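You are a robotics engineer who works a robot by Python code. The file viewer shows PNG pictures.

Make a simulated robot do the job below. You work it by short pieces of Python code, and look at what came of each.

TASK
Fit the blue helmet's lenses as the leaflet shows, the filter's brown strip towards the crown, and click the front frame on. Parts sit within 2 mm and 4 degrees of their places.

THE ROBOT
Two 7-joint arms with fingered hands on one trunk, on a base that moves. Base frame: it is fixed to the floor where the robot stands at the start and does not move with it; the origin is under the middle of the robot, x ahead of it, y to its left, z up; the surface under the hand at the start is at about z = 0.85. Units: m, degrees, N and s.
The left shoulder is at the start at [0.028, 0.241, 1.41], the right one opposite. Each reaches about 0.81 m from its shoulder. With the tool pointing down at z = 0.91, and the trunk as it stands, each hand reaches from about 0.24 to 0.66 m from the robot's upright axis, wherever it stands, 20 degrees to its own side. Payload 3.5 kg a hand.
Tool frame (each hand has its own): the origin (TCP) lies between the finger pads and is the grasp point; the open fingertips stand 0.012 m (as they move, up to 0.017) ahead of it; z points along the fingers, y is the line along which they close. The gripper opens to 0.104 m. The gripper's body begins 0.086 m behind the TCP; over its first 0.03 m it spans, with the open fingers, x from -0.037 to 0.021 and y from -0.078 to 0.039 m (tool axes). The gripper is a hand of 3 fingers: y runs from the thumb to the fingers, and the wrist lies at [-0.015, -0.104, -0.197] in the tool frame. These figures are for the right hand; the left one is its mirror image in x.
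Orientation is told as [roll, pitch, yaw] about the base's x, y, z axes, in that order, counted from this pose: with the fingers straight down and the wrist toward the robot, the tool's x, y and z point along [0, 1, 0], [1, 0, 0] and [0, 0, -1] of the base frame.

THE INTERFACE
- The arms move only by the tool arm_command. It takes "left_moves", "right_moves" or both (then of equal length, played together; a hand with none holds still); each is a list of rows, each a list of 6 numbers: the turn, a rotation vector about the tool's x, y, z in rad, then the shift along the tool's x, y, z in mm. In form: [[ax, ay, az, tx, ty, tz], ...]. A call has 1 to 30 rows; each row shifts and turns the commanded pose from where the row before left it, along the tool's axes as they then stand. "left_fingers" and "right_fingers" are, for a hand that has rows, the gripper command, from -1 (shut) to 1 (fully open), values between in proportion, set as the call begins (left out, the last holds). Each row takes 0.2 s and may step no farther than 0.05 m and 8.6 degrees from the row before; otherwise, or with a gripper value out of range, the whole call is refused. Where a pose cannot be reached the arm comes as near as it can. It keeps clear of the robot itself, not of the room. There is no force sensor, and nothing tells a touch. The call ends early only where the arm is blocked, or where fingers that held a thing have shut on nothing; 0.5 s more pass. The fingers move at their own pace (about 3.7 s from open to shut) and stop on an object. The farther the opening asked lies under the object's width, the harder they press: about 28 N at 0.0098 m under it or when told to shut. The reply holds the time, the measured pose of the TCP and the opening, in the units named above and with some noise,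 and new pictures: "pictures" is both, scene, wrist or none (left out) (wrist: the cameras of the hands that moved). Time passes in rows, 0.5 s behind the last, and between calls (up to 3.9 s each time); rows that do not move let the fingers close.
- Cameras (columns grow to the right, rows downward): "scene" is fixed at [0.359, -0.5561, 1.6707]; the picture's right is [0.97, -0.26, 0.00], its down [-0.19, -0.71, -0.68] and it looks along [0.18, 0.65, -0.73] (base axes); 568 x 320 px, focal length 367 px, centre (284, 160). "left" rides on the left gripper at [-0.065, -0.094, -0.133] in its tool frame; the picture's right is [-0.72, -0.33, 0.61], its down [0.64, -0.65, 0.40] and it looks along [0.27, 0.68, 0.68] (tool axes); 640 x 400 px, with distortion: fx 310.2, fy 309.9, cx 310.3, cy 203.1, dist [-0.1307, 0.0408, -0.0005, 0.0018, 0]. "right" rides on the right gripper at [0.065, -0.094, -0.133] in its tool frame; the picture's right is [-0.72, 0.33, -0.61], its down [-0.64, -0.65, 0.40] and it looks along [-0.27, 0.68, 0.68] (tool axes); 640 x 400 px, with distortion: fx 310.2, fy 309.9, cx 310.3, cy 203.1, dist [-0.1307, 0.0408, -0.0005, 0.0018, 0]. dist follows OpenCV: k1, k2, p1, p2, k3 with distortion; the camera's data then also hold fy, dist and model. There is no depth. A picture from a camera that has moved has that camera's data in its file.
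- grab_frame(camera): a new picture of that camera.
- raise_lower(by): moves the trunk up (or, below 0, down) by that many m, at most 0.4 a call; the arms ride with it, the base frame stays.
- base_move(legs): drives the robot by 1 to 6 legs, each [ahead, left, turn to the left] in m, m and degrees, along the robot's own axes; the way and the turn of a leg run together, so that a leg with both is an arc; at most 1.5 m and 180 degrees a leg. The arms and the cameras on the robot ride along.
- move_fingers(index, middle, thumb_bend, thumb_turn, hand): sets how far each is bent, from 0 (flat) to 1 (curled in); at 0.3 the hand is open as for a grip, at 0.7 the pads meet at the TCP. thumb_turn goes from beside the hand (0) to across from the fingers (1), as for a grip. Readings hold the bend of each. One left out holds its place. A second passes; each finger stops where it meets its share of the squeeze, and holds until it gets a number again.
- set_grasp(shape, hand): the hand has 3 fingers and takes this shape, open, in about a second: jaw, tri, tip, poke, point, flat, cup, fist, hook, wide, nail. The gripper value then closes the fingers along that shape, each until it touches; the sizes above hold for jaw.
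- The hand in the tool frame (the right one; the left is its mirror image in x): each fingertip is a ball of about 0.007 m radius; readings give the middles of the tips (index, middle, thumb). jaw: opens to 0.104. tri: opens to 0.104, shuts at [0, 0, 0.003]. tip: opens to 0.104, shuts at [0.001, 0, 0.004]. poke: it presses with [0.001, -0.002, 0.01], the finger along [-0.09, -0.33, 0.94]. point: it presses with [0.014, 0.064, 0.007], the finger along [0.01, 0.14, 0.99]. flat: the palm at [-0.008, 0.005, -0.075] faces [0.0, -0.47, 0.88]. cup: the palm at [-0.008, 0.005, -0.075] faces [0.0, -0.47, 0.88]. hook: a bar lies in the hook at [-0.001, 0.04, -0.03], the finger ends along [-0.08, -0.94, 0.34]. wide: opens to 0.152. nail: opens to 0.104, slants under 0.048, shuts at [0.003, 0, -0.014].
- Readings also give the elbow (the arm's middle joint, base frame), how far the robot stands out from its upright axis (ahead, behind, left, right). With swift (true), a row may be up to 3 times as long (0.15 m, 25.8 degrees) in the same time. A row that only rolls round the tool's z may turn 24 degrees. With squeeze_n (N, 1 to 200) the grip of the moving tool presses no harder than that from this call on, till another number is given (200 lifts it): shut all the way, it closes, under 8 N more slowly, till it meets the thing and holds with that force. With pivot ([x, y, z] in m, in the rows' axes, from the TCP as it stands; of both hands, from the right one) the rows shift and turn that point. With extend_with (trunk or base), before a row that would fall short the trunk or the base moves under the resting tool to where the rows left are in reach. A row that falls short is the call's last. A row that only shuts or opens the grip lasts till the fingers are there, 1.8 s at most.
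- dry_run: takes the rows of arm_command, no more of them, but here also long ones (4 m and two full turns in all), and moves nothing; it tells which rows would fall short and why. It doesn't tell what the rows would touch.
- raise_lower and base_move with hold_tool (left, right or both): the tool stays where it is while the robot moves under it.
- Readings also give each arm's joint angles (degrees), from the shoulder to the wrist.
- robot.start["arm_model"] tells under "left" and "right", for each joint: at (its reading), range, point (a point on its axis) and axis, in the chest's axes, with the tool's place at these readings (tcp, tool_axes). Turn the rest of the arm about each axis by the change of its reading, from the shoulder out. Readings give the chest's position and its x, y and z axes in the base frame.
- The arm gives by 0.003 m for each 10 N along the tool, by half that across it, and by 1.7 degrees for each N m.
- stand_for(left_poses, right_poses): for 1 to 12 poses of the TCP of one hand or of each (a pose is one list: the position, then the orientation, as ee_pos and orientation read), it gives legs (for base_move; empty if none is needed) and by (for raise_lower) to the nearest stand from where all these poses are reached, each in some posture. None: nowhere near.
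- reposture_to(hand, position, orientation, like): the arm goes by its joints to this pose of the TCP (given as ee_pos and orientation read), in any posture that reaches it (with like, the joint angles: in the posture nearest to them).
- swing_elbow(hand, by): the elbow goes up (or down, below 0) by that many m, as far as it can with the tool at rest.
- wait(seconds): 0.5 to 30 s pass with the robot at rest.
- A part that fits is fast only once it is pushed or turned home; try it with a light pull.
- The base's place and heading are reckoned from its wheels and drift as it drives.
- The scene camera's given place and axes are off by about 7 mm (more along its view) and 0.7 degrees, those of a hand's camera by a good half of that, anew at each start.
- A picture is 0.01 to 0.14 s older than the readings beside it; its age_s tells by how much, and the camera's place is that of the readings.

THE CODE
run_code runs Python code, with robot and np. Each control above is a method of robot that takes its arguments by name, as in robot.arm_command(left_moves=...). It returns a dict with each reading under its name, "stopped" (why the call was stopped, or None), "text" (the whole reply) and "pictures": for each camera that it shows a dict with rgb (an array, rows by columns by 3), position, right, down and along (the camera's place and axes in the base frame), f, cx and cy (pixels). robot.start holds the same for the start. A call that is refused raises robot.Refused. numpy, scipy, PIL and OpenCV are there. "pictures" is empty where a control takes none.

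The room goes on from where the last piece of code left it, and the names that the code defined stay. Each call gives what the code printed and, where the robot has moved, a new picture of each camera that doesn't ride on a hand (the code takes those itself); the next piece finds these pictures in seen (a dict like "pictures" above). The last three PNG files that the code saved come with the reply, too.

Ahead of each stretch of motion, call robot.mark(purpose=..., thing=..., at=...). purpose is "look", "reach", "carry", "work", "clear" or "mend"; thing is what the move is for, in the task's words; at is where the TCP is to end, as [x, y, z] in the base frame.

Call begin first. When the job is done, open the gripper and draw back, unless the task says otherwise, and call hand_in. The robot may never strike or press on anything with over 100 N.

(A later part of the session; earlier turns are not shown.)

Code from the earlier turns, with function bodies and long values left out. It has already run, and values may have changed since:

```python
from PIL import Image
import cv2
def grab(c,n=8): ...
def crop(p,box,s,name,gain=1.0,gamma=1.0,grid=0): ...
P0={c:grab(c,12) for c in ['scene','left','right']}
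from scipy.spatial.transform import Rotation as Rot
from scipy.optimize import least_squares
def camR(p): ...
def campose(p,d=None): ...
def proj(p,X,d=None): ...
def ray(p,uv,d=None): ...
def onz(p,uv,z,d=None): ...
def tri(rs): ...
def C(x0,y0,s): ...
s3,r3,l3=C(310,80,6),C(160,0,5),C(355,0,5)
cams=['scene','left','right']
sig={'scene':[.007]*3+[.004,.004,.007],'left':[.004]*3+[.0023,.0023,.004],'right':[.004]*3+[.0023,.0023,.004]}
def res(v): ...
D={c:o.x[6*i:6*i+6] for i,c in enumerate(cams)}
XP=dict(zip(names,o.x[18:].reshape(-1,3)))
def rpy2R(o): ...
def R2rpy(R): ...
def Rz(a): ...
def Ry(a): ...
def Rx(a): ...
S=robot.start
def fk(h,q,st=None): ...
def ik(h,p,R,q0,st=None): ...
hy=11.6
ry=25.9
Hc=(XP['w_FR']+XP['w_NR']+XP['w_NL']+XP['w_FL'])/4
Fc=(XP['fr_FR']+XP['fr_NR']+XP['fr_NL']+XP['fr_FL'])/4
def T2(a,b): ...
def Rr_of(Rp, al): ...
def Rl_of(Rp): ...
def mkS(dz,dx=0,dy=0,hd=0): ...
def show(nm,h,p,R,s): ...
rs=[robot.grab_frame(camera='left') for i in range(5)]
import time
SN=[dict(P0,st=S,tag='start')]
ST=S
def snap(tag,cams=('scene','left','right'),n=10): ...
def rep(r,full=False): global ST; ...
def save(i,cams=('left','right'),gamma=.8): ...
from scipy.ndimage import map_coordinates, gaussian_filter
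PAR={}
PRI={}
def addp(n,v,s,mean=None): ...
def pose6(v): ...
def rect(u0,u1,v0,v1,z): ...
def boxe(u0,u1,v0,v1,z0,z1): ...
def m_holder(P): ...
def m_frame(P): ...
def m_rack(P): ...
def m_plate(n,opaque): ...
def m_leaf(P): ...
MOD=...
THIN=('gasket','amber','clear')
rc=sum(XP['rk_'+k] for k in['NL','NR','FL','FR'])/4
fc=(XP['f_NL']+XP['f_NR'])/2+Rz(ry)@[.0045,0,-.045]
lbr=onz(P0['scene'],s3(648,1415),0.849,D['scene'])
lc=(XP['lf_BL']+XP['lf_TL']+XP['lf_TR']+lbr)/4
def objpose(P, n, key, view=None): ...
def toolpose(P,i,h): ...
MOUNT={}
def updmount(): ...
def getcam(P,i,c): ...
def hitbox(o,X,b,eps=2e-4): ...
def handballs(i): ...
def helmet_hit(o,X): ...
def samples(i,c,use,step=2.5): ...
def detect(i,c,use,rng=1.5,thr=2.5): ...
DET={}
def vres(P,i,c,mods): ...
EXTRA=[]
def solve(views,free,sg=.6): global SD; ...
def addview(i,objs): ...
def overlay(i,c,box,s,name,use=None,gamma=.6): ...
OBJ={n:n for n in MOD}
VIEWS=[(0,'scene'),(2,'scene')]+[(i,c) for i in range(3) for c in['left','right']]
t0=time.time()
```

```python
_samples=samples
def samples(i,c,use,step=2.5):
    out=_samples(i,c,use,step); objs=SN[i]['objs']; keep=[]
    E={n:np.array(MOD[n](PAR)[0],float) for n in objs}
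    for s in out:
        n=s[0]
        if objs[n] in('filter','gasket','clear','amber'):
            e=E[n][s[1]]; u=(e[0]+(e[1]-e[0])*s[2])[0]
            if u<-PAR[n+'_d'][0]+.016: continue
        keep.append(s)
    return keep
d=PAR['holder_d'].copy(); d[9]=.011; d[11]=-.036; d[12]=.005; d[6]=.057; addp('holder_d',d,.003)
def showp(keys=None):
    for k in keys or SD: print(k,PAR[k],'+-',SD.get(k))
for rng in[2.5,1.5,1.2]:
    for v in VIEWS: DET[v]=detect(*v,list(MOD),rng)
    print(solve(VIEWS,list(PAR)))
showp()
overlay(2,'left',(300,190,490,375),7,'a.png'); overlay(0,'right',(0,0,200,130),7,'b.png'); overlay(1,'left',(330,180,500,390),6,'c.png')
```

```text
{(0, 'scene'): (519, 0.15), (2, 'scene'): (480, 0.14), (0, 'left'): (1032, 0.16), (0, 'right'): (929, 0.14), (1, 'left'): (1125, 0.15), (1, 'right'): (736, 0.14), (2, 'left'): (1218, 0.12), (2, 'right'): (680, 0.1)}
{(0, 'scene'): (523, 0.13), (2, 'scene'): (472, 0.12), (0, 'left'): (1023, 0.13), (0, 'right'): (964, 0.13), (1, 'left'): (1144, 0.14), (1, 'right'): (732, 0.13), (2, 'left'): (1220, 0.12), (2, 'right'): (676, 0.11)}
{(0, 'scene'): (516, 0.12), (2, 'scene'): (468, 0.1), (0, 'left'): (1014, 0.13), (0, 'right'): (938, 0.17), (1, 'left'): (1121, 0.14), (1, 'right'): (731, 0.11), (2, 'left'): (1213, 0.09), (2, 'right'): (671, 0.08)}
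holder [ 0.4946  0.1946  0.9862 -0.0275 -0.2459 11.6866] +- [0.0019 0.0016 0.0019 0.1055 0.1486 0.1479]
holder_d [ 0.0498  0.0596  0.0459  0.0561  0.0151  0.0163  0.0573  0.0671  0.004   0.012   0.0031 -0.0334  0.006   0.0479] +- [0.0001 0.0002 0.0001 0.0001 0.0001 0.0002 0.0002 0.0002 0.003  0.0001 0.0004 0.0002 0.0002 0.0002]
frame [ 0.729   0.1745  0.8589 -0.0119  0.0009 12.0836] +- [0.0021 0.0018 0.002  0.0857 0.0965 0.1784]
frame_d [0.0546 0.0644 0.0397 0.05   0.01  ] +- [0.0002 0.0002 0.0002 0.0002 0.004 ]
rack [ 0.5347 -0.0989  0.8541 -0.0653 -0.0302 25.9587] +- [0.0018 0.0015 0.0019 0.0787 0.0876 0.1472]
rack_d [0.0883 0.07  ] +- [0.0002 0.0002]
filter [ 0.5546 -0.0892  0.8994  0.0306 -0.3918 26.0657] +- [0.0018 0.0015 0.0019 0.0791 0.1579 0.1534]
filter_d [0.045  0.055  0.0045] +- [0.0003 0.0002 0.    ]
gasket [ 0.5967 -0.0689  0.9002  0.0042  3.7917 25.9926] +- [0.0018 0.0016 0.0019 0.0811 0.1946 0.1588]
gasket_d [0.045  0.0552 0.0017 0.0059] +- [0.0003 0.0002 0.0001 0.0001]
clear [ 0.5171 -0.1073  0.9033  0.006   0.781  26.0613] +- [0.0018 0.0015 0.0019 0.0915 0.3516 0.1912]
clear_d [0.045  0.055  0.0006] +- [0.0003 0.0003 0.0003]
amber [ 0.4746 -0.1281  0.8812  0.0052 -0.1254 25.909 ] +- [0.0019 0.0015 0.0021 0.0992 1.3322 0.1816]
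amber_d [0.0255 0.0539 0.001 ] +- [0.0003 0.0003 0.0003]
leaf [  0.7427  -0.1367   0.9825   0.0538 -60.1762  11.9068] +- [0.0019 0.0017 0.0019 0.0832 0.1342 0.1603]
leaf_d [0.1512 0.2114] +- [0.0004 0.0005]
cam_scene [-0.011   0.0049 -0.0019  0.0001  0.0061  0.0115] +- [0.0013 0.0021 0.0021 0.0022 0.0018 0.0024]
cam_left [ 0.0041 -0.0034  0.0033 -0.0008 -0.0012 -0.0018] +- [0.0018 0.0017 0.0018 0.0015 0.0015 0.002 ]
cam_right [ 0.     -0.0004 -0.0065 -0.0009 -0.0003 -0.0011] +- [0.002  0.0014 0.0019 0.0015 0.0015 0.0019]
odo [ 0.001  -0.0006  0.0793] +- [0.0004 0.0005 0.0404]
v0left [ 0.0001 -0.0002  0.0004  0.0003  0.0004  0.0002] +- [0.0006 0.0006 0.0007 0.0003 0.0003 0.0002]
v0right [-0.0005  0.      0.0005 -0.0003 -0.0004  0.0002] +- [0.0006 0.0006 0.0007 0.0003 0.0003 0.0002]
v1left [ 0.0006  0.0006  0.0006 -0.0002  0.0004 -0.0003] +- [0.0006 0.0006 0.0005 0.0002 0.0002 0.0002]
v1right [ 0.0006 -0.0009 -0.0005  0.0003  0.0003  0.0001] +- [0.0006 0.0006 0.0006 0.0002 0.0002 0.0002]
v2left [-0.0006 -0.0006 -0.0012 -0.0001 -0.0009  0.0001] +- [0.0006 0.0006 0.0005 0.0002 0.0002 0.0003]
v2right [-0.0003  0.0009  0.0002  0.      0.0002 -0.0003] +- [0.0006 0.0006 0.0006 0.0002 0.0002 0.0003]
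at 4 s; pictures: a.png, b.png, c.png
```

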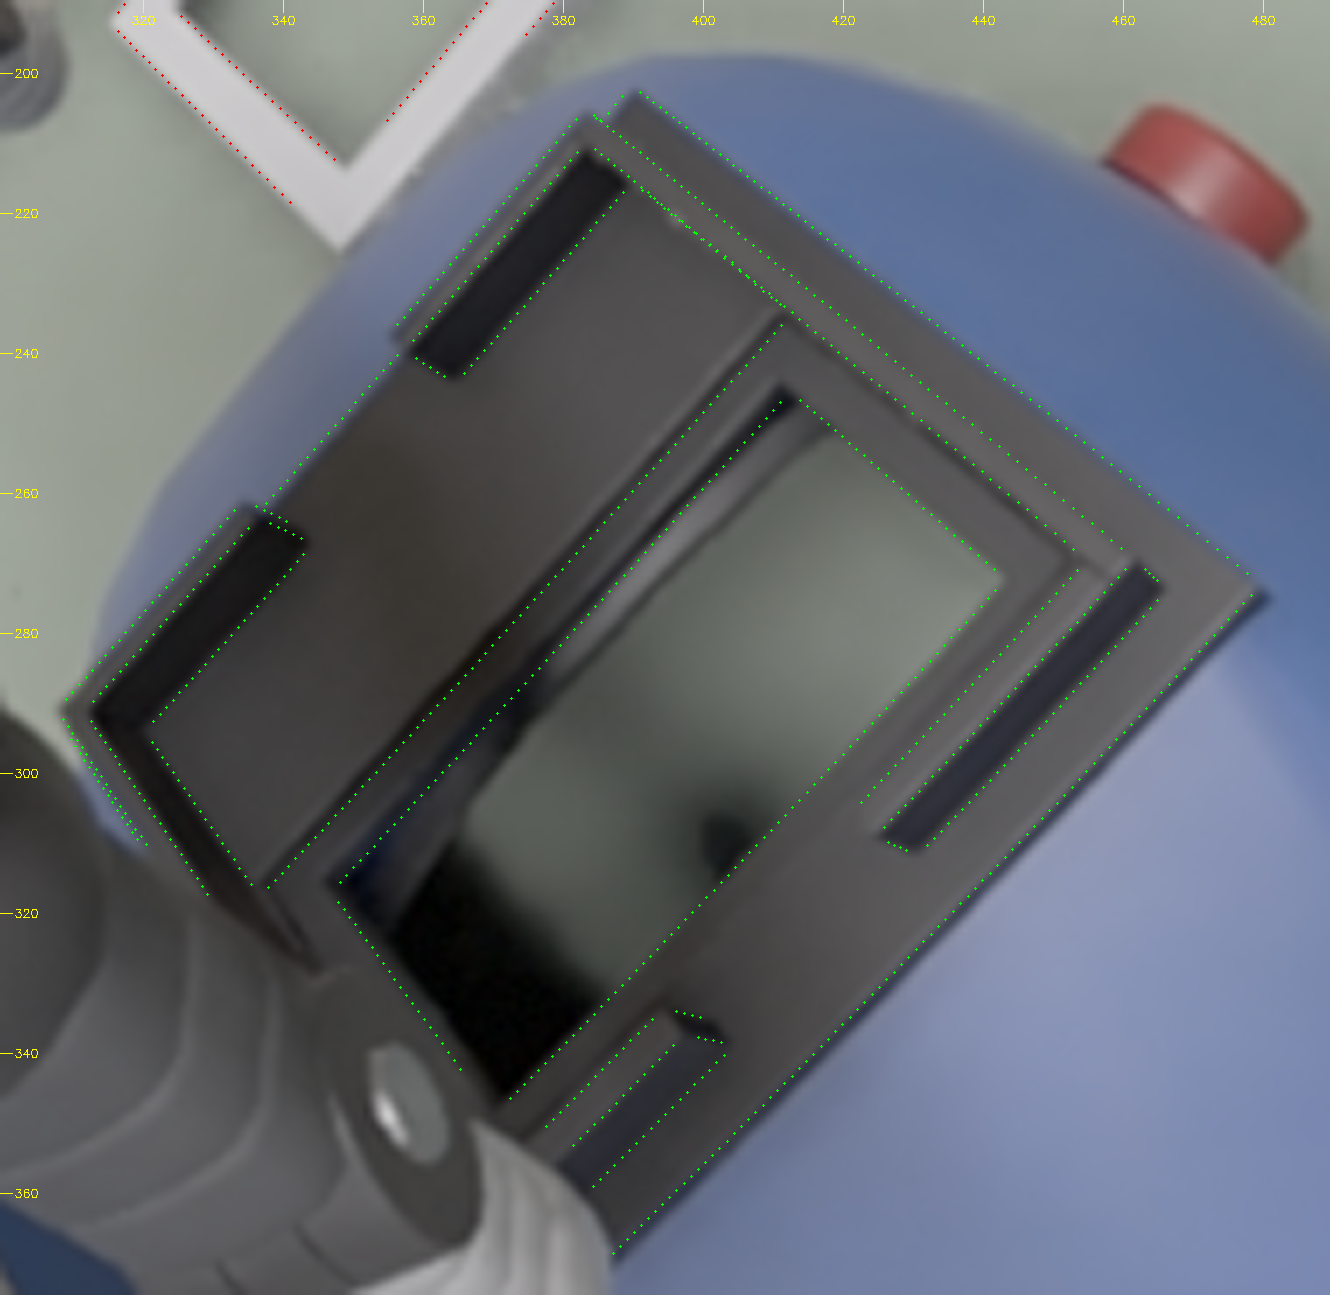

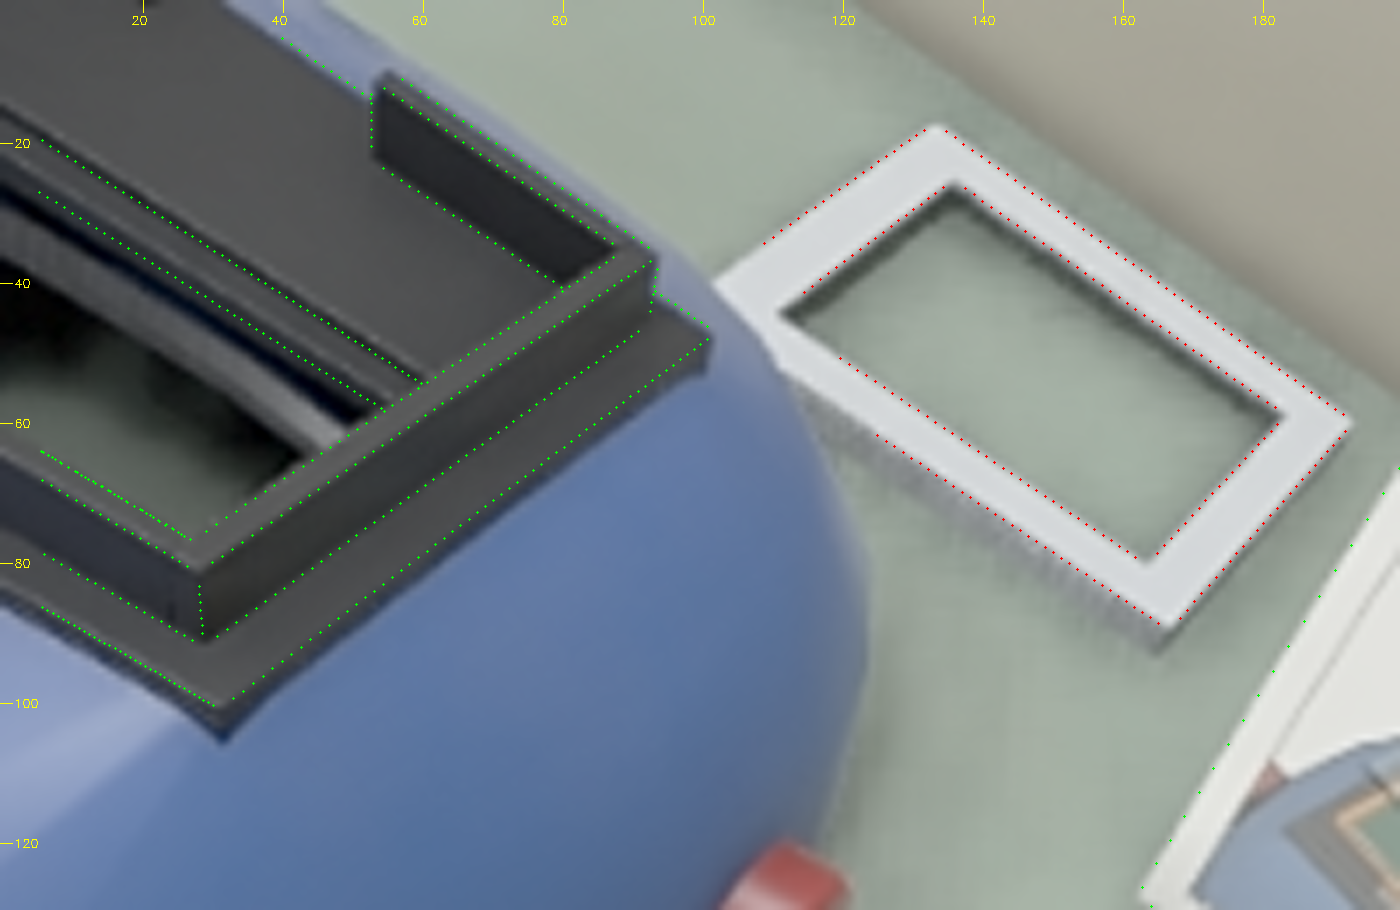

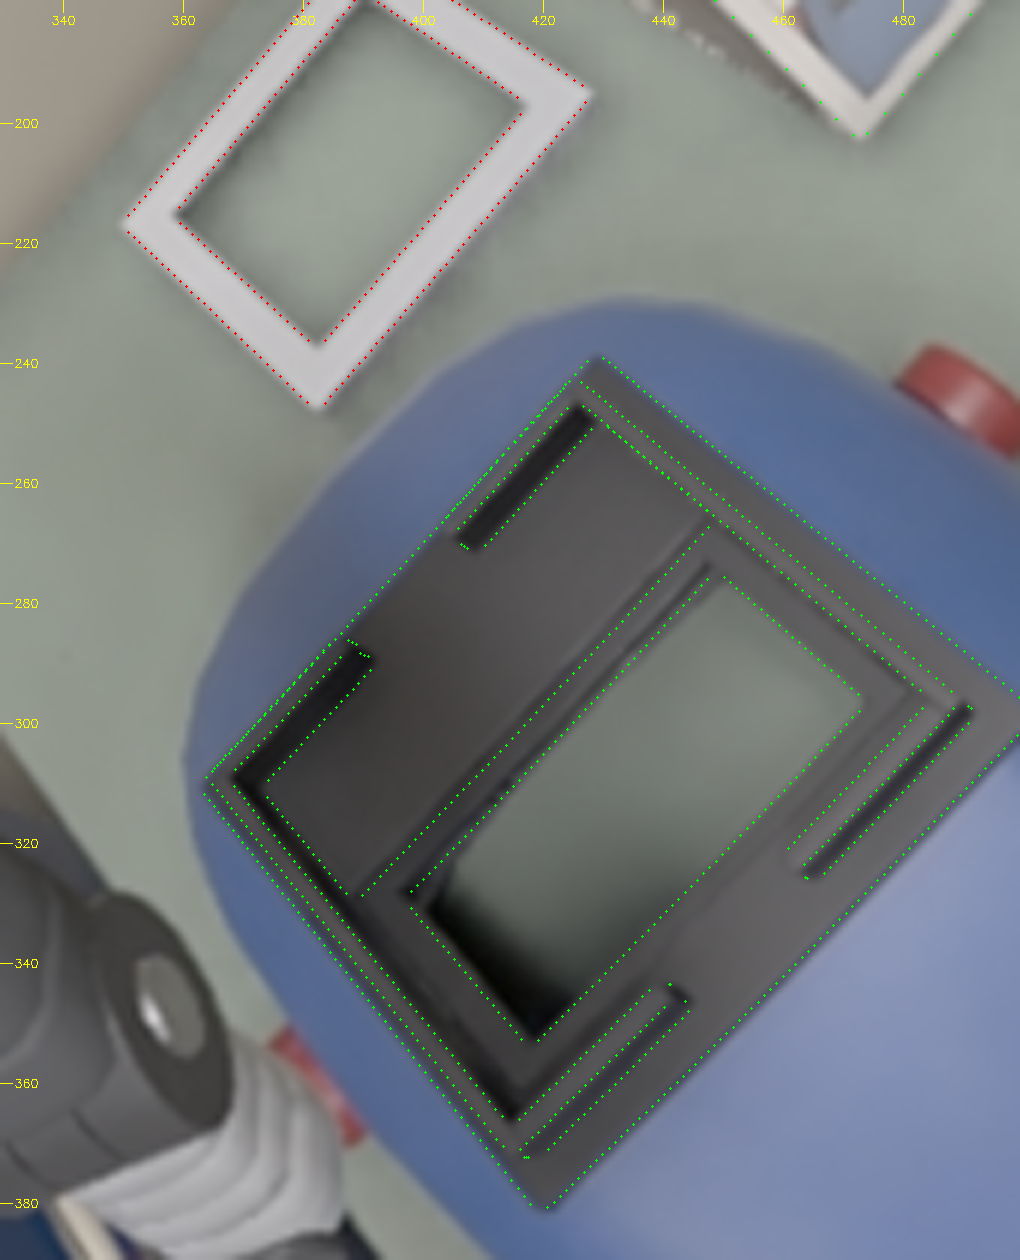

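```python
from scipy.spatial.transform import Slerp
CMD={h:(rpy2R(ST[h+'_orientation']),np.array(ST[h+'_ee_pos'])) for h in['left','right']}
def meas(h): return rpy2R(ST[h+'_orientation']),np.array(ST[h+'_ee_pos'])
def rows_of(start,poses):
    R,p=start; rows=[]
    for R2,p2 in poses:
        rows.append([float(x) for x in np.r_[Rot.from_matrix(R.T@R2).as_rotvec(),R.T@(p2-p)*1000]]); R,p=R2,p2
    return rows
def path(start,wps,n,smooth=.12,ease=True):
    W=[start]+list(wps)
    L=[max(np.linalg.norm(b[1]-a[1]),.12*Rot.from_matrix(a[0].T@b[0]).magnitude(),1e-6) for a,b in zip(W[:-1],W[1:])]
    k=np.r_[0,np.cumsum(L)]/sum(L); k[-1]=1; sl=Slerp(k,Rot.from_matrix([w[0] for w in W])); Pp=np.array([w[1] for w in W]); out=[]
    for j in range(1,n+1):
        s=j/n
        if ease: s=.35*s+.65*(3*s*s-2*s**3)
        w=max(min(smooth,s,1-s),0); ss=np.clip(s+np.linspace(-w,w,9),0,1)
        out.append((sl(ss).mean().as_matrix(),np.array([np.interp(ss,k,Pp[:,a]).mean() for a in range(3)])))
    return out
def gv(w): return float(np.clip(-1+2*w/.104,-1,1))
def go(n,left=None,right=None,lf=None,rf=None,dry=False,quiet=False,**kw):
    a={};ends={}
    for h,w,f in(('left',left,lf),('right',right,rf)):
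        if w is None and f is None: continue
        ps=path(CMD[h],w,n) if w else [CMD[h]]*n
        a[h+'_moves']=rows_of(CMD[h],ps); ends[h]=ps[-1]
        if f is not None and not dry: a[h+'_fingers']=f
    if dry: return robot.dry_run(**a)['text']
    r=robot.arm_command(**a,**kw); CMD.update(ends); rep(r)
    extra=[l for l in r['text'].split('\n') if not any(l.startswith(x) for x in('time','left_','right_','trunk travel','robot x','stands','chest'))]
    if extra: print('  NOTE',extra)
    for h in ends:
        R,p=meas(h); print('  err',h,((p-CMD[h][1])*1000).round(1),np.degrees(Rot.from_matrix(R@CMD[h][0].T).as_rotvec()).round(2))
    return r
def back(T,d): return (T[0],T[1]-T[0][:,2]*d)
def up(T,d): return (T[0],T[1]+[0,0,d])
al=58
for pc,yw,tl in [((.55,-.02,1.04),0,-45),((.58,-.02,1.04),0,-45),((.58,0,1.05),5,-45),((.58,0,1.05),0,-55),((.6,0.02,1.05),0,-45),((.57,0.02,1.05),0,-35)]:
    Rp=Rz(yw)@Ry(tl); pc=np.array(pc)
    show(f'HO R {pc} {yw} {tl}','right',pc+Rp@[.032,-.039,0],Rr_of(Rp,al),ST); show('HO L','left',pc,Rl_of(Rp),ST); show('HO L back','left',pc+Rp@[0,0,.04],Rl_of(Rp),ST)
Ra,ta=objpose(PAR,'amber','amber'); G=(Rr_of(Ra,al),ta+Ra@[.011,-.038,0])
Rp=Rz(0)@Ry(-45); pc=np.array([.58,0,1.05]); HR=(Rr_of(Rp,al),pc+Rp@[.011,-.038,0]); HL=(Rl_of(Rp),pc)
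Rh,th=pose6(PAR['holder']); PL=(Rl_of(Rh),th)
print(robot.dry_run(right_moves=rows_of(CMD['right'],[back(G,.045),G,up(G,.08),HR,HR,back(HR,.05),back(HR,.05),back(HR,.05)]),left_moves=rows_of(CMD['left'],[back(HL,.05)]*4+[HL,HL,up(PL,.04),PL]))['text'])
```

```text
HO R [ 0.55 -0.02  1.04] 0 -45 [  57.  -15.   -6.   65.   23. -114.   48.] 0.0 [ 0.36 -0.24  1.14]
   HO L [ 16.  15. -50. 122. -46. -67.  56.] 0.0 [0.2  0.21 1.  ]
   HO L back [ 16.  15. -52. 130. -46. -74.  51.] 0.0 [0.19 0.21 1.  ]
   HO R [ 0.58 -0.02  1.04] 0 -45 [  65.  -15.   -6.   51.   24. -107.   45.] 0.0 [ 0.38 -0.24  1.17]
   HO L [ 20.  13. -48. 117. -43. -64.  56.] 0.0 [0.21 0.21 1.01]
   HO L back [ 19.  14. -49. 126. -43. -71.  51.] 0.0 [0.21 0.21 1.01]
   HO R [0.58 0.   1.05] 5 -45 [  72.  -17.   -6.   37.   25. -102.   40.] 0.0 [ 0.39 -0.23  1.21]
   HO L [ 21.  14. -48. 119. -45. -70.  56.] 0.0 [0.22 0.21 1.01]
   HO L back [ 20.  13. -50. 127. -45. -77.  52.] 0.0 [0.22 0.21 1.01]
   HO R [0.58 0.   1.05] 0 -55 [  58.  -17.   -8.   66.   20. -107.   46.] 0.0 [ 0.36 -0.23  1.14]
   HO L [ 17.  19. -49. 117. -56. -58.  68.] 0.0 [0.2  0.23 1.01]
   HO L back [ 14.  20. -50. 126. -55. -62.  62.] 0.0 [0.19 0.24 1.01]
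   HO R [0.6  0.02 1.05] 0 -45 [ 79. -18.  -5.  24.  25. -94.  43.] 0.0 [ 0.4  -0.23  1.24]
   HO L [ 19.  17. -40. 119. -36. -60.  52.] 0.0 [0.21 0.23 1.01]
   HO L back [ 19.  17. -42. 127. -35. -67.  48.] 0.0 [0.21 0.23 1.01]
   HO R [0.57 0.02 1.05] 0 -35 [ 84. -18.  -2.  11.  27. -95.  44.] 1.8 [ 0.4  -0.23  1.27]
   HO L [ 21.  17. -41. 126. -25. -74.  44.] 0.0 [0.22 0.23 1.01]
   HO L back [ 23.  16. -42. 133. -24. -83.  42.] 0.0 [0.23 0.23 1.02]
left hand would fall short: row 1 (row 1: joint 4 at its end (1 is at the shoulder); short by 0.165 m and 38.0 degrees; another posture of the arm reaches the last pose; with extend_with the robot looks for a place from which the rows are in reach)
left fingertips at the last pose, as now bent (base frame): [[0.553, 0.2, 0.983], [0.551, 0.217, 0.982], [0.437, 0.183, 0.984]]
right fingertips at the last pose, as now bent (base frame): [[0.66, -0.058, 1.046], [0.654, -0.072, 1.038], [0.576, -0.063, 1.127]]
at 4 s; pictures: scene
```

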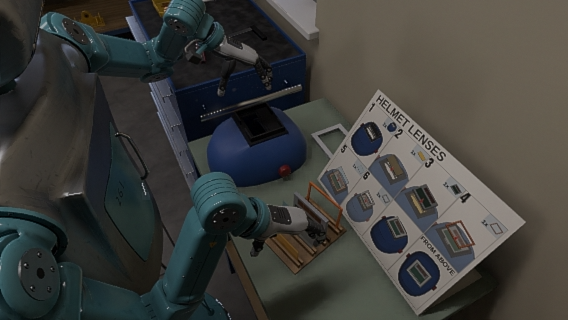

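```python
for pc,yw,tl in [((.58,0,1.05),0,-45),((.585,0.01,1.05),0,-50),((.585,0.01,1.05),-8,-45),((.585,0.01,1.045),-8,-40)]:
    Rp=Rz(yw)@Ry(tl); pc=np.array(pc); HR=(Rr_of(Rp,al),pc+Rp@[.032,-.038,0]); HL=(Rl_of(Rp),pc)
    via=(Rl_of(Rz(yw*.3)@Ry(tl*.3)),np.array([.53,.15,1.09]))
    print(pc,yw,tl)
    print(robot.dry_run(right_moves=rows_of(CMD['right'],[back(G,.045),G,up(G,.08),HR,HR,back(HR,.05),back(HR,.05),back(HR,.05)]),left_moves=rows_of(CMD['left'],[via]+[back(HL,.04)]*3+[HL,HL,up(PL,.04),PL]))['text'])
```

```text
[0.58 0.   1.05] 0 -45
every row is in reach
left fingertips at the last pose, as now bent (base frame): [[0.553, 0.2, 0.983], [0.551, 0.217, 0.982], [0.437, 0.183, 0.984]]
right fingertips at the last pose, as now bent (base frame): [[0.675, -0.058, 1.061], [0.669, -0.071, 1.053], [0.591, -0.063, 1.142]]
[0.585 0.01  1.05 ] 0 -50
every row is in reach
left fingertips at the last pose, as now bent (base frame): [[0.553, 0.2, 0.983], [0.551, 0.217, 0.982], [0.437, 0.183, 0.984]]
right fingertips at the last pose, as now bent (base frame): [[0.679, -0.048, 1.069], [0.673, -0.062, 1.061], [0.588, -0.053, 1.143]]
[0.585 0.01  1.05 ] -8 -45
every row is in reach
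left fingertips at the last pose, as now bent (base frame): [[0.553, 0.201, 0.983], [0.551, 0.217, 0.982], [0.437, 0.183, 0.984]]
right fingertips at the last pose, as now bent (base frame): [[0.671, -0.06, 1.061], [0.663, -0.073, 1.053], [0.587, -0.054, 1.142]]
[0.585 0.01  1.045] -8 -40
every row is in reach
left fingertips at the last pose, as now bent (base frame): [[0.553, 0.201, 0.983], [0.551, 0.217, 0.982], [0.437, 0.183, 0.984]]
right fingertips at the last pose, as now bent (base frame): [[0.672, -0.06, 1.048], [0.663, -0.073, 1.04], [0.595, -0.055, 1.136]]
at 4 s; pictures: scene
```

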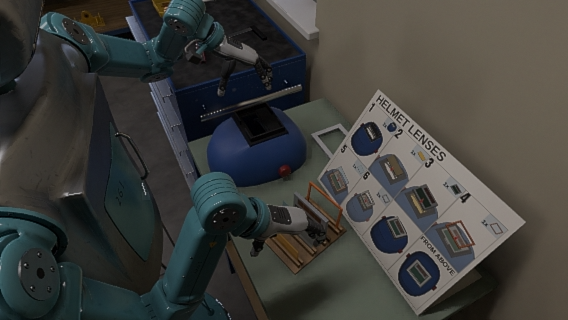

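```python
RP=Rz(-6)@Ry(-45); PC=np.array([.585,.01,1.045]); HL=(Rl_of(RP),PC)
via=(Rl_of(Rz(-2)@Ry(-13)),np.array([.53,.15,1.09]))
a=dict(left=[via,back(HL,.04)],right=[back(G,.04)])
print(go(18,dry=True,**a))
robot.mark(purpose='reach',thing='amber inner lens',at=[float(x) for x in G[1]])
go(18,lf=gv(.068),rf=gv(.022),**a)
i=snap('pre amber'); addview(i,OBJ); save(i)
```

```text
every row is in reach
left fingertips at the last pose, as now bent (base frame): [[0.6, 0.003, 1.112], [0.603, 0.019, 1.112], [0.518, 0.017, 1.03]]
right fingertips at the last pose, as now bent (base frame): [[0.55, -0.15, 0.926], [0.557, -0.162, 0.916], [0.447, -0.206, 0.923]]
t 7.9 stopped None chest [0.0955, -0.0827, 1.2901]
  left [0.5584, 0.0123, 1.0733] [-0.2, -44.7, -5.9] w 0.0696 q [21.2, 25.5, -46.6, 130.2, -30.2, -66.1, 53.3] el [0.2194, 0.2659, 1.0229] tips [[-0.0063, 0.0406, 0.005], [0.0108, 0.0408, 0.0035], [0.0002, -0.0419, 0.0026]]
  right [0.5011, -0.1795, 0.9264] [32.3, -0.1, 25.9] w 0.0217 q [14.3, 12.4, -8.9, 104.8, 49.2, -79.0, 1.5] el [0.1975, -0.3826, 1.002] tips [[0.0057, 0.0182, 0.0042], [-0.0117, 0.0176, 0.004], [-0.0005, -0.0184, 0.0032]]
  NOTE ["left joints allow a turn about the tool's z of: [320.0, -50.0]", "right joints allow a turn about the tool's z of: [70.0, -160.0]"]
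  err left [ 1.5 -0.7  0. ] [-0.11  0.31 -0.04]
  err right [0.8 1.9 0.3] [ 0.25  0.15 -0.01]
at 8 s; pictures: scene, left.png, right.png
```

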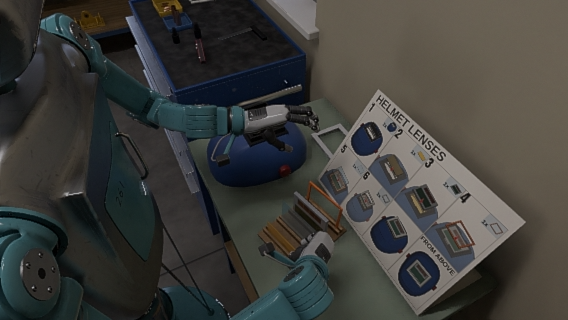

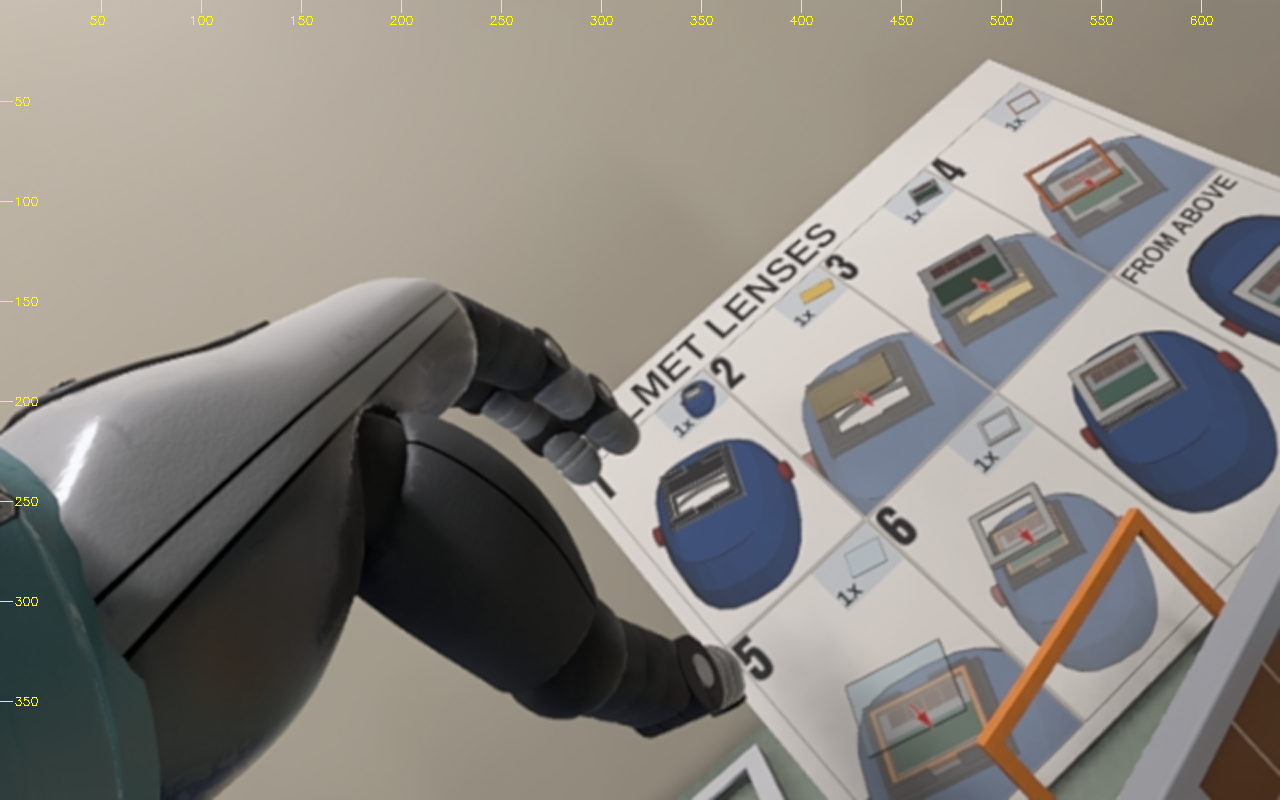

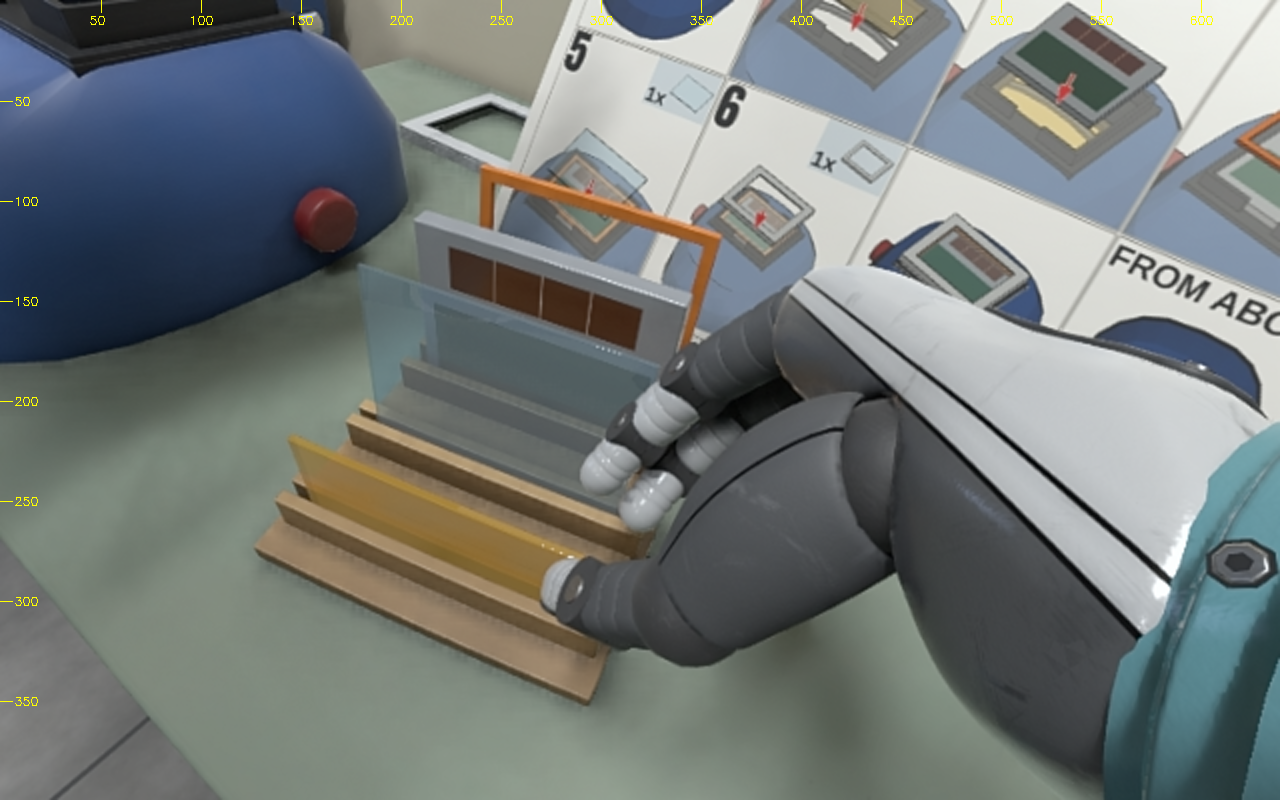

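```python
_mh=m_holder
def m_holder(P):
    E,B=_mh(P); Hu,Hv,iu,iv,wh,nw,fu,fv,ft,su,sd,w0_,w1,wv=P['holder_d']
    return E+[((su,-iv,-wh-sd),(su,iv,-wh-sd)),((-fu,-fv,-wh-ft),(-fu,fv,-wh-ft))],B+[(-fu,-.040,-fv,fv,-wh-ft,-wh),(su,fu,-fv,fv,-wh-ft,-wh)]
MOD['holder']=m_holder
d=PAR['holder_d'].copy(); d[9]=.0137; d[10]=.002; d[8]=.003; addp('holder_d',d,.002)
for k in PAR:
    if k[0]=='v': PRI[k]=(np.zeros(6),np.array([.001]*3+[.0005]*3))
def addview(i,objs):
    SN[i]['objs']=dict(objs)
    for h in['left','right']: addp(f'v{i}{h}',np.zeros(6),[.001]*3+[.0005]*3)
def tipsov(i,c,box,s,name,use=None,gamma=.6):
    overlay(i,c,box,s,name,use,gamma); a=np.array(Image.open(name)); cam=getcam(PAR,i,c)
    for h in['left','right']:
        R,t=toolpose(PAR,i,h)
        for T in SN[i]['st'][h+'_fingertips']:
            X=R@T+t; v=X-cam['position']
            if v@cam['along']<.03: continue
            v/=np.linalg.norm(v); e1=np.cross(v,[0,0,1]); e1/=np.linalg.norm(e1); e2=np.cross(v,e1)
            for uv in proj(cam,[X+.007*(np.cos(q)*e1+np.sin(q)*e2) for q in np.linspace(0,6.28,36)]):
                cv2.circle(a,(int((uv[0]-box[0]+.5)*s),int((uv[1]-box[1]+.5)*s)),1,(0,255,255),-1)
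    Image.fromarray(a).save(name)
VIEWS+=[(3,'left'),(3,'right')]
for rng in[4,2,1.2]:
    for v in VIEWS: DET[v]=detect(*v,list(MOD),rng if v[0]==3 else 1.2)
    r=solve(VIEWS,list(PAR))
print(r); showp()
tipsov(3,'right',(120,30,380,360),4,'a.png'); tipsov(3,'left',(260,170,640,400),4,'b.png')
for s in SN:
    for h in ['left','right']:
        R=rpy2R(s['st'][h+'_orientation']); print(h,R.T@(s[h]['position']-s['st'][h+'_ee_pos']))
```

```text
{(0, 'scene'): (528, 0.08), (2, 'scene'): (492, 0.08), (0, 'left'): (1090, 0.17), (0, 'right'): (990, 0.17), (1, 'left'): (1198, 0.09), (1, 'right'): (746, 0.11), (2, 'left'): (1307, 0.08), (2, 'right'): (692, 0.08), (3, 'left'): (410, 0.07), (3, 'right'): (756, 0.08)}
holder [ 0.4939  0.1942  0.9868  0.0235 -0.1938 11.7045] +- [0.0008 0.0009 0.0008 0.0978 0.1038 0.0809]
holder_d [ 0.0498  0.0596  0.0458  0.0561  0.0152  0.0163  0.0573  0.0672  0.0051  0.0139  0.0032 -0.0333  0.0061  0.048 ] +- [0.0001 0.0001 0.0001 0.0001 0.0001 0.0002 0.0001 0.0002 0.0002 0.0001 0.0002 0.0001 0.0001 0.0002]
frame [ 0.7269  0.1738  0.8598  0.0036  0.0198 12.1104] +- [0.0009 0.001  0.0011 0.0819 0.0924 0.1235]
frame_d [0.0543 0.0643 0.0395 0.0499 0.01  ] +- [0.0002 0.0002 0.0002 0.0001 0.004 ]
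rack [ 0.5333 -0.0994  0.8556 -0.0549  0.0161 26.0244] +- [0.0008 0.0008 0.001  0.073  0.0819 0.0791]
rack_d [0.0881 0.0699] +- [0.0002 0.0002]
filter [ 0.5536 -0.0897  0.9006  0.0319 -0.2779 26.0472] +- [0.0008 0.0008 0.0009 0.0678 0.1402 0.0886]
filter_d [0.045  0.0549 0.0045] +- [0.0003 0.0001 0.    ]
gasket [ 0.5954 -0.0693  0.9011  0.019   4.1962 26.0326] +- [0.0008 0.0008 0.0009 0.0667 0.1644 0.0936]
gasket_d [0.045  0.0551 0.0018 0.0058] +- [0.0003 0.0001 0.0001 0.0001]
clear [ 0.5154 -0.1082  0.9048 -0.0033  2.588  26.1135] +- [0.0008 0.0008 0.0009 0.0832 0.2487 0.1448]
clear_d [0.045  0.055  0.0001] +- [0.0003 0.0002 0.0001]
amber [ 0.4736 -0.1286  0.8819  0.0162  0.3259 25.9187] +- [0.0008 0.0009 0.0011 0.0979 0.733  0.1146]
amber_d [0.0255 0.0539 0.0011] +- [0.0003 0.0003 0.0002]
leaf [  0.7417  -0.1367   0.9832   0.0528 -59.9228  11.9793] +- [0.0008 0.0009 0.0009 0.0766 0.0996 0.0938]
leaf_d [0.1509 0.211 ] +- [0.0003 0.0005]
cam_scene [-0.0127  0.0029 -0.0012  0.0012  0.0043  0.0115] +- [0.0011 0.0016 0.0012 0.0015 0.0013 0.0018]
cam_left [ 0.0016  0.0005  0.0028 -0.002  -0.0021 -0.0026] +- [0.0013 0.0012 0.0009 0.0009 0.0008 0.0008]
cam_right [-0.0014 -0.0028 -0.0094  0.0007 -0.0007 -0.0018] +- [0.0012 0.0011 0.0011 0.0007 0.0011 0.0007]
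odo [ 0.0011 -0.0004  0.0713] +- [0.0005 0.0006 0.0478]
v0left [-0.0003 -0.0005  0.0003  0.0003  0.0007  0.0002] +- [0.0007 0.0007 0.0008 0.0004 0.0004 0.0004]
v0right [-0.0003 -0.0003  0.0003 -0.0003 -0.0007  0.0002] +- [0.0007 0.0007 0.0008 0.0004 0.0004 0.0003]
v1left [ 0.0007  0.0005  0.0005  0.0001  0.0007 -0.0004] +- [0.0007 0.0007 0.0006 0.0003 0.0003 0.0003]
v1right [ 0.0009 -0.0011 -0.0011  0.0005  0.0005 -0.    ] +- [0.0007 0.0007 0.0006 0.0003 0.0003 0.0003]
v2left [-0.0002 -0.0011 -0.0011 -0.0004 -0.001   0.0002] +- [0.0006 0.0006 0.0006 0.0003 0.0003 0.0003]
v2right [-0.0001  0.0012  0.0001 -0.0001  0.0003 -0.0002] +- [0.0007 0.0007 0.0007 0.0003 0.0003 0.0003]
v3left [-0.0001  0.0012 -0.0001 -0.0002 -0.0004  0.0001] +- [0.0008 0.0007 0.0008 0.0005 0.0004 0.0004]
v3right [-0.0007 -0.0005  0.0013  0.0001 -0.0001 -0.    ] +- [0.0007 0.0008 0.0007 0.0004 0.0004 0.0004]
left [-0.0662 -0.0956 -0.1317]
right [ 0.0655 -0.0955 -0.1315]
left [-0.0661 -0.0945 -0.1327]
right [ 0.0633 -0.0947 -0.133 ]
left [-0.065  -0.0939 -0.1326]
right [ 0.0648 -0.0937 -0.1325]
left [-0.0652 -0.0949 -0.1321]
right [ 0.0638 -0.0946 -0.1319]
at 8 s; pictures: a.png, b.png
```

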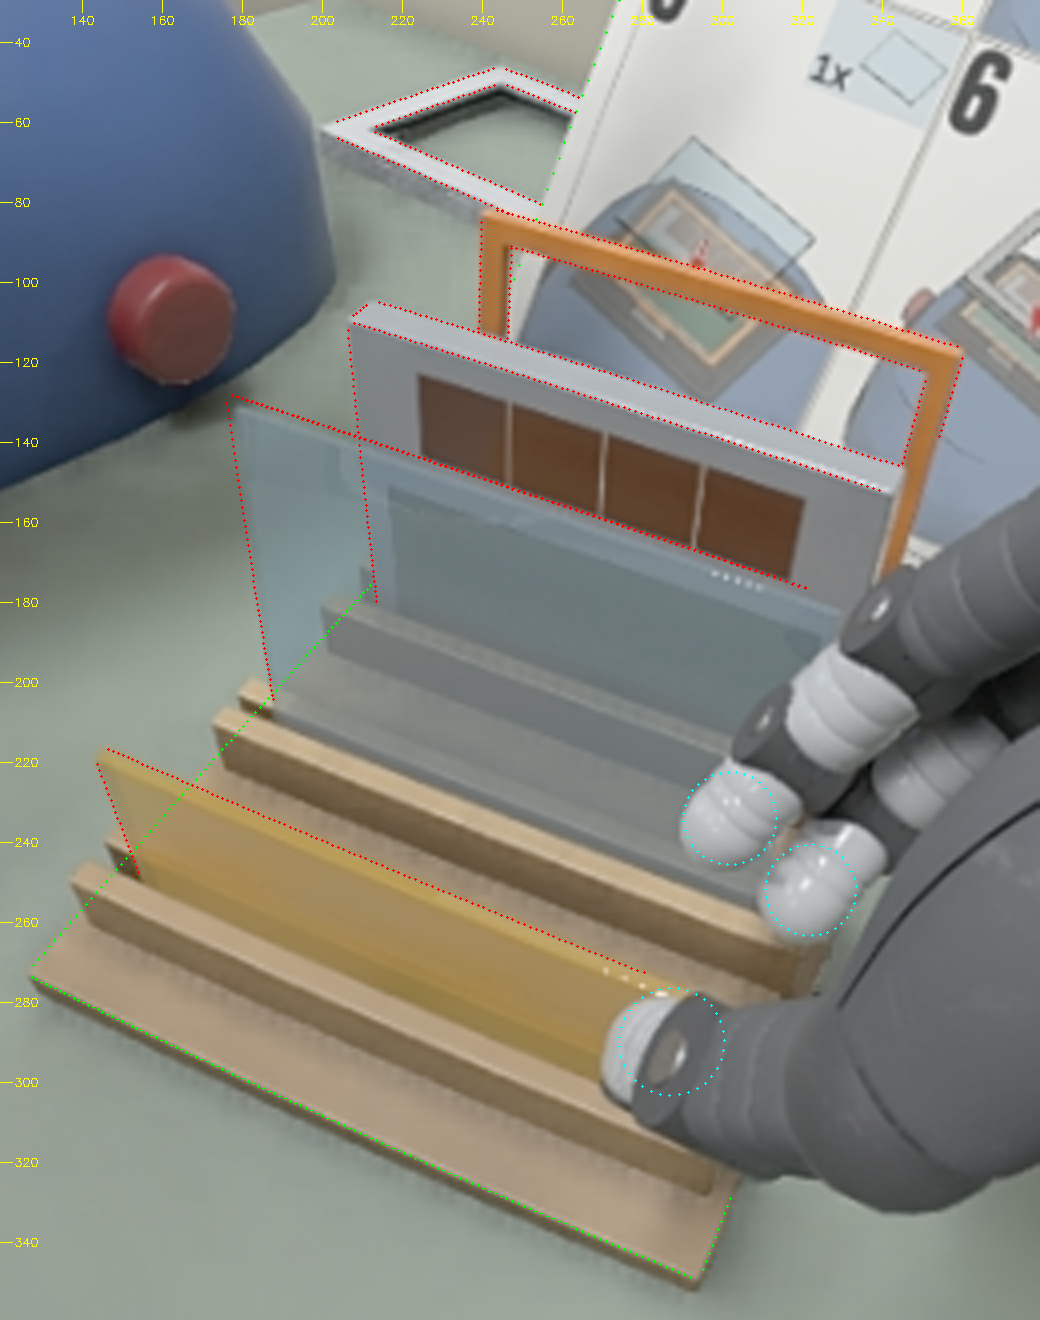

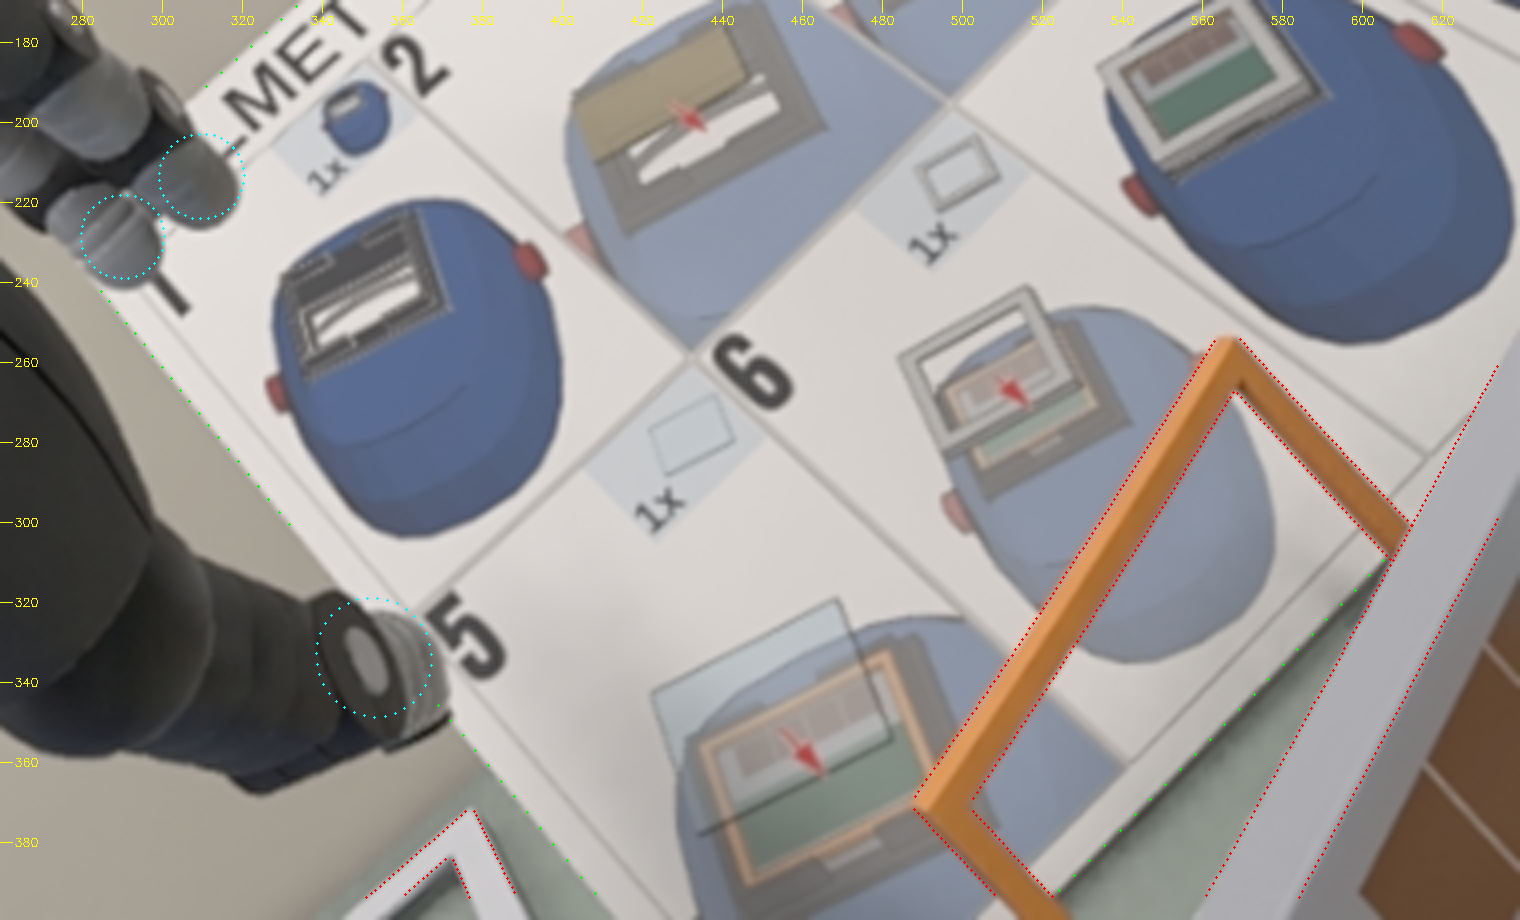

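```python
MT={'left':np.array([-.0649,-.0945,-.1324]),'right':np.array([.0649,-.0945,-.1324])}
updmount()
def tool0(i,h):
    k='T0'+h
    if k not in SN[i]:
        st=SN[i]['st']; R=rpy2R(st[h+'_orientation']); t=np.array(st[h+'_ee_pos'])
        if h in SN[i]:
            R=Rot.from_matrix([R,camR(SN[i][h])@MOUNT[h].T]).mean().as_matrix(); t=(t+SN[i][h]['position']-R@MT[h])/2
        SN[i][k]=(R,t)
    return SN[i][k]
def toolpose(P,i,h):
    R,t=tool0(i,h); k=f'v{i}{h}'
    if k in P: t=t+P[k][3:]; R=Rot.from_rotvec(P[k][:3]).as_matrix()@R
    if i==0: o=P['odo']; R=Rz(o[2])@R; t=Rz(o[2])@t+[o[0],o[1],0]
    return R,t
def getcam(P,i,c):
    p=SN[i][c]; d=P['cam_'+c]
    if c=='scene': R,t=campose(p,d)
    else:
        R,t=toolpose(P,i,c); t=t+R@MT[c]; R=R@MOUNT[c]; t=t+R@d[3:]; R=R@Rot.from_rotvec(d[:3]).as_matrix()
    q=dict(p); q.update(position=t,right=R[:,0],down=R[:,1],along=R[:,2]); return q
VS=np.array([.0008]*3+[.0004]*3)
for k in PAR:
    if k[0]=='v': PRI[k]=(np.zeros(6),VS)
def addview(i,objs):
    SN[i]['objs']=dict(objs)
    for h in['left','right']: addp(f'v{i}{h}',np.zeros(6),VS)
addp('clear_d',[.045,.055,.0015],[.0002,.0003,.0001]); addp('amber_d',[.0255,.054,.0015],[.0003,.0005,.0001])
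print(solve(VIEWS,list(PAR))); showp(['holder','amber','clear','cam_left','cam_right','amber_d','clear_d'])
Ra,ta=objpose(PAR,'amber','amber'); Ra=Rz(26)@Ry(-90); OFF=np.array([.013,-.040,0]); G=(Rr_of(Ra,al),ta+Ra@OFF)
for h in CMD:
    print(h,(toolpose(PAR,3,h)[1]-CMD[h][1])*1000); CMD[h]=toolpose(PAR,3,h)
robot.mark(purpose='reach',thing='amber inner lens',at=[float(x) for x in G[1]])
go(5,right=[G])
go(1,rf=-1,squeeze_n=14)
i=snap('pinch amber',('right',)); save(i,('right',))
```

```text
{(0, 'scene'): (528, 0.09), (2, 'scene'): (492, 0.09), (0, 'left'): (1090, 0.16), (0, 'right'): (990, 0.16), (1, 'left'): (1198, 0.1), (1, 'right'): (746, 0.14), (2, 'left'): (1307, 0.08), (2, 'right'): (692, 0.11), (3, 'left'): (410, 0.07), (3, 'right'): (756, 0.11)}
holder [ 0.4943  0.1945  0.9869  0.0188 -0.1992 11.6074] +- [0.0007 0.0007 0.0007 0.097  0.1006 0.0732]
amber [ 0.4736 -0.1288  0.8813  0.0136 -0.2868 25.8138] +- [0.0007 0.0007 0.0009 0.0978 0.7092 0.1088]
clear [ 0.5151 -0.1084  0.9046 -0.0061  1.4755 26.1537] +- [0.0007 0.0007 0.0008 0.0859 0.2009 0.1401]
cam_left [ 0.0027  0.001   0.0035 -0.0021 -0.0024 -0.0028] +- [0.0011 0.001  0.0008 0.0008 0.0006 0.0007]
cam_right [-0.002  -0.0021 -0.0084  0.0011 -0.0003 -0.0021] +- [0.001  0.001  0.0009 0.0006 0.0009 0.0006]
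amber_d [0.0255 0.0538 0.0015] +- [0.0003 0.0002 0.0001]
clear_d [0.045  0.0546 0.0013] +- [0.0002 0.0002 0.0001]
left [ 1.3033 -0.9603 -0.1488]
right [ 0.4836  1.4912 -0.5464]
t 9.3 stopped None chest [0.0955, -0.0827, 1.2901]
  left [0.5585, 0.0123, 1.0735] [-0.2, -44.7, -5.9] w 0.0696 q [21.2, 25.5, -46.6, 130.2, -30.1, -66.2, 53.3] el [0.2194, 0.2659, 1.0229] tips [[-0.0063, 0.0406, 0.005], [0.0108, 0.0408, 0.0035], [0.0002, -0.0419, 0.0026]]
  right [0.4918, -0.1664, 0.8955] [32.0, 0.3, 26.0] w 0.0216 q [12.2, 13.5, -13.5, 102.3, 48.3, -72.4, 1.2] el [0.1838, -0.3862, 1.0003] tips [[0.0057, 0.0182, 0.0042], [-0.0117, 0.0176, 0.004], [-0.0005, -0.0184, 0.0032]]
  NOTE ["right joints allow a turn about the tool's z of: [80.0, -120.0]"]
  err right [ 0.7 -1.6  1.2] [-0.13  0.27  0.  ]
t 10.7 stopped None chest [0.0956, -0.0827, 1.2901]
  left [0.5585, 0.0124, 1.0735] [-0.2, -44.7, -5.9] w 0.0696 q [21.2, 25.5, -46.6, 130.2, -30.1, -66.2, 53.3] el [0.2194, 0.2659, 1.0229] tips [[-0.0063, 0.0406, 0.005], [0.0108, 0.0408, 0.0035], [0.0002, -0.0419, 0.0026]]
  right [0.4918, -0.1666, 0.895] [32.0, 0.2, 25.8] w 0.0 q [12.2, 13.6, -13.5, 102.2, 48.4, -72.2, 1.2] el [0.1826, -0.3856, 1.0014] tips [[0.0055, 0.0048, 0.0045], [-0.0117, 0.0059, 0.0043], [-0.0004, -0.008, 0.0035]]
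  NOTE ["right joints allow a turn about the tool's z of: [80.0, -120.0]"]
  err right [ 0.7 -1.8  0.7] [-0.09  0.18 -0.2 ]
at 11 s; pictures: scene, right.png
```

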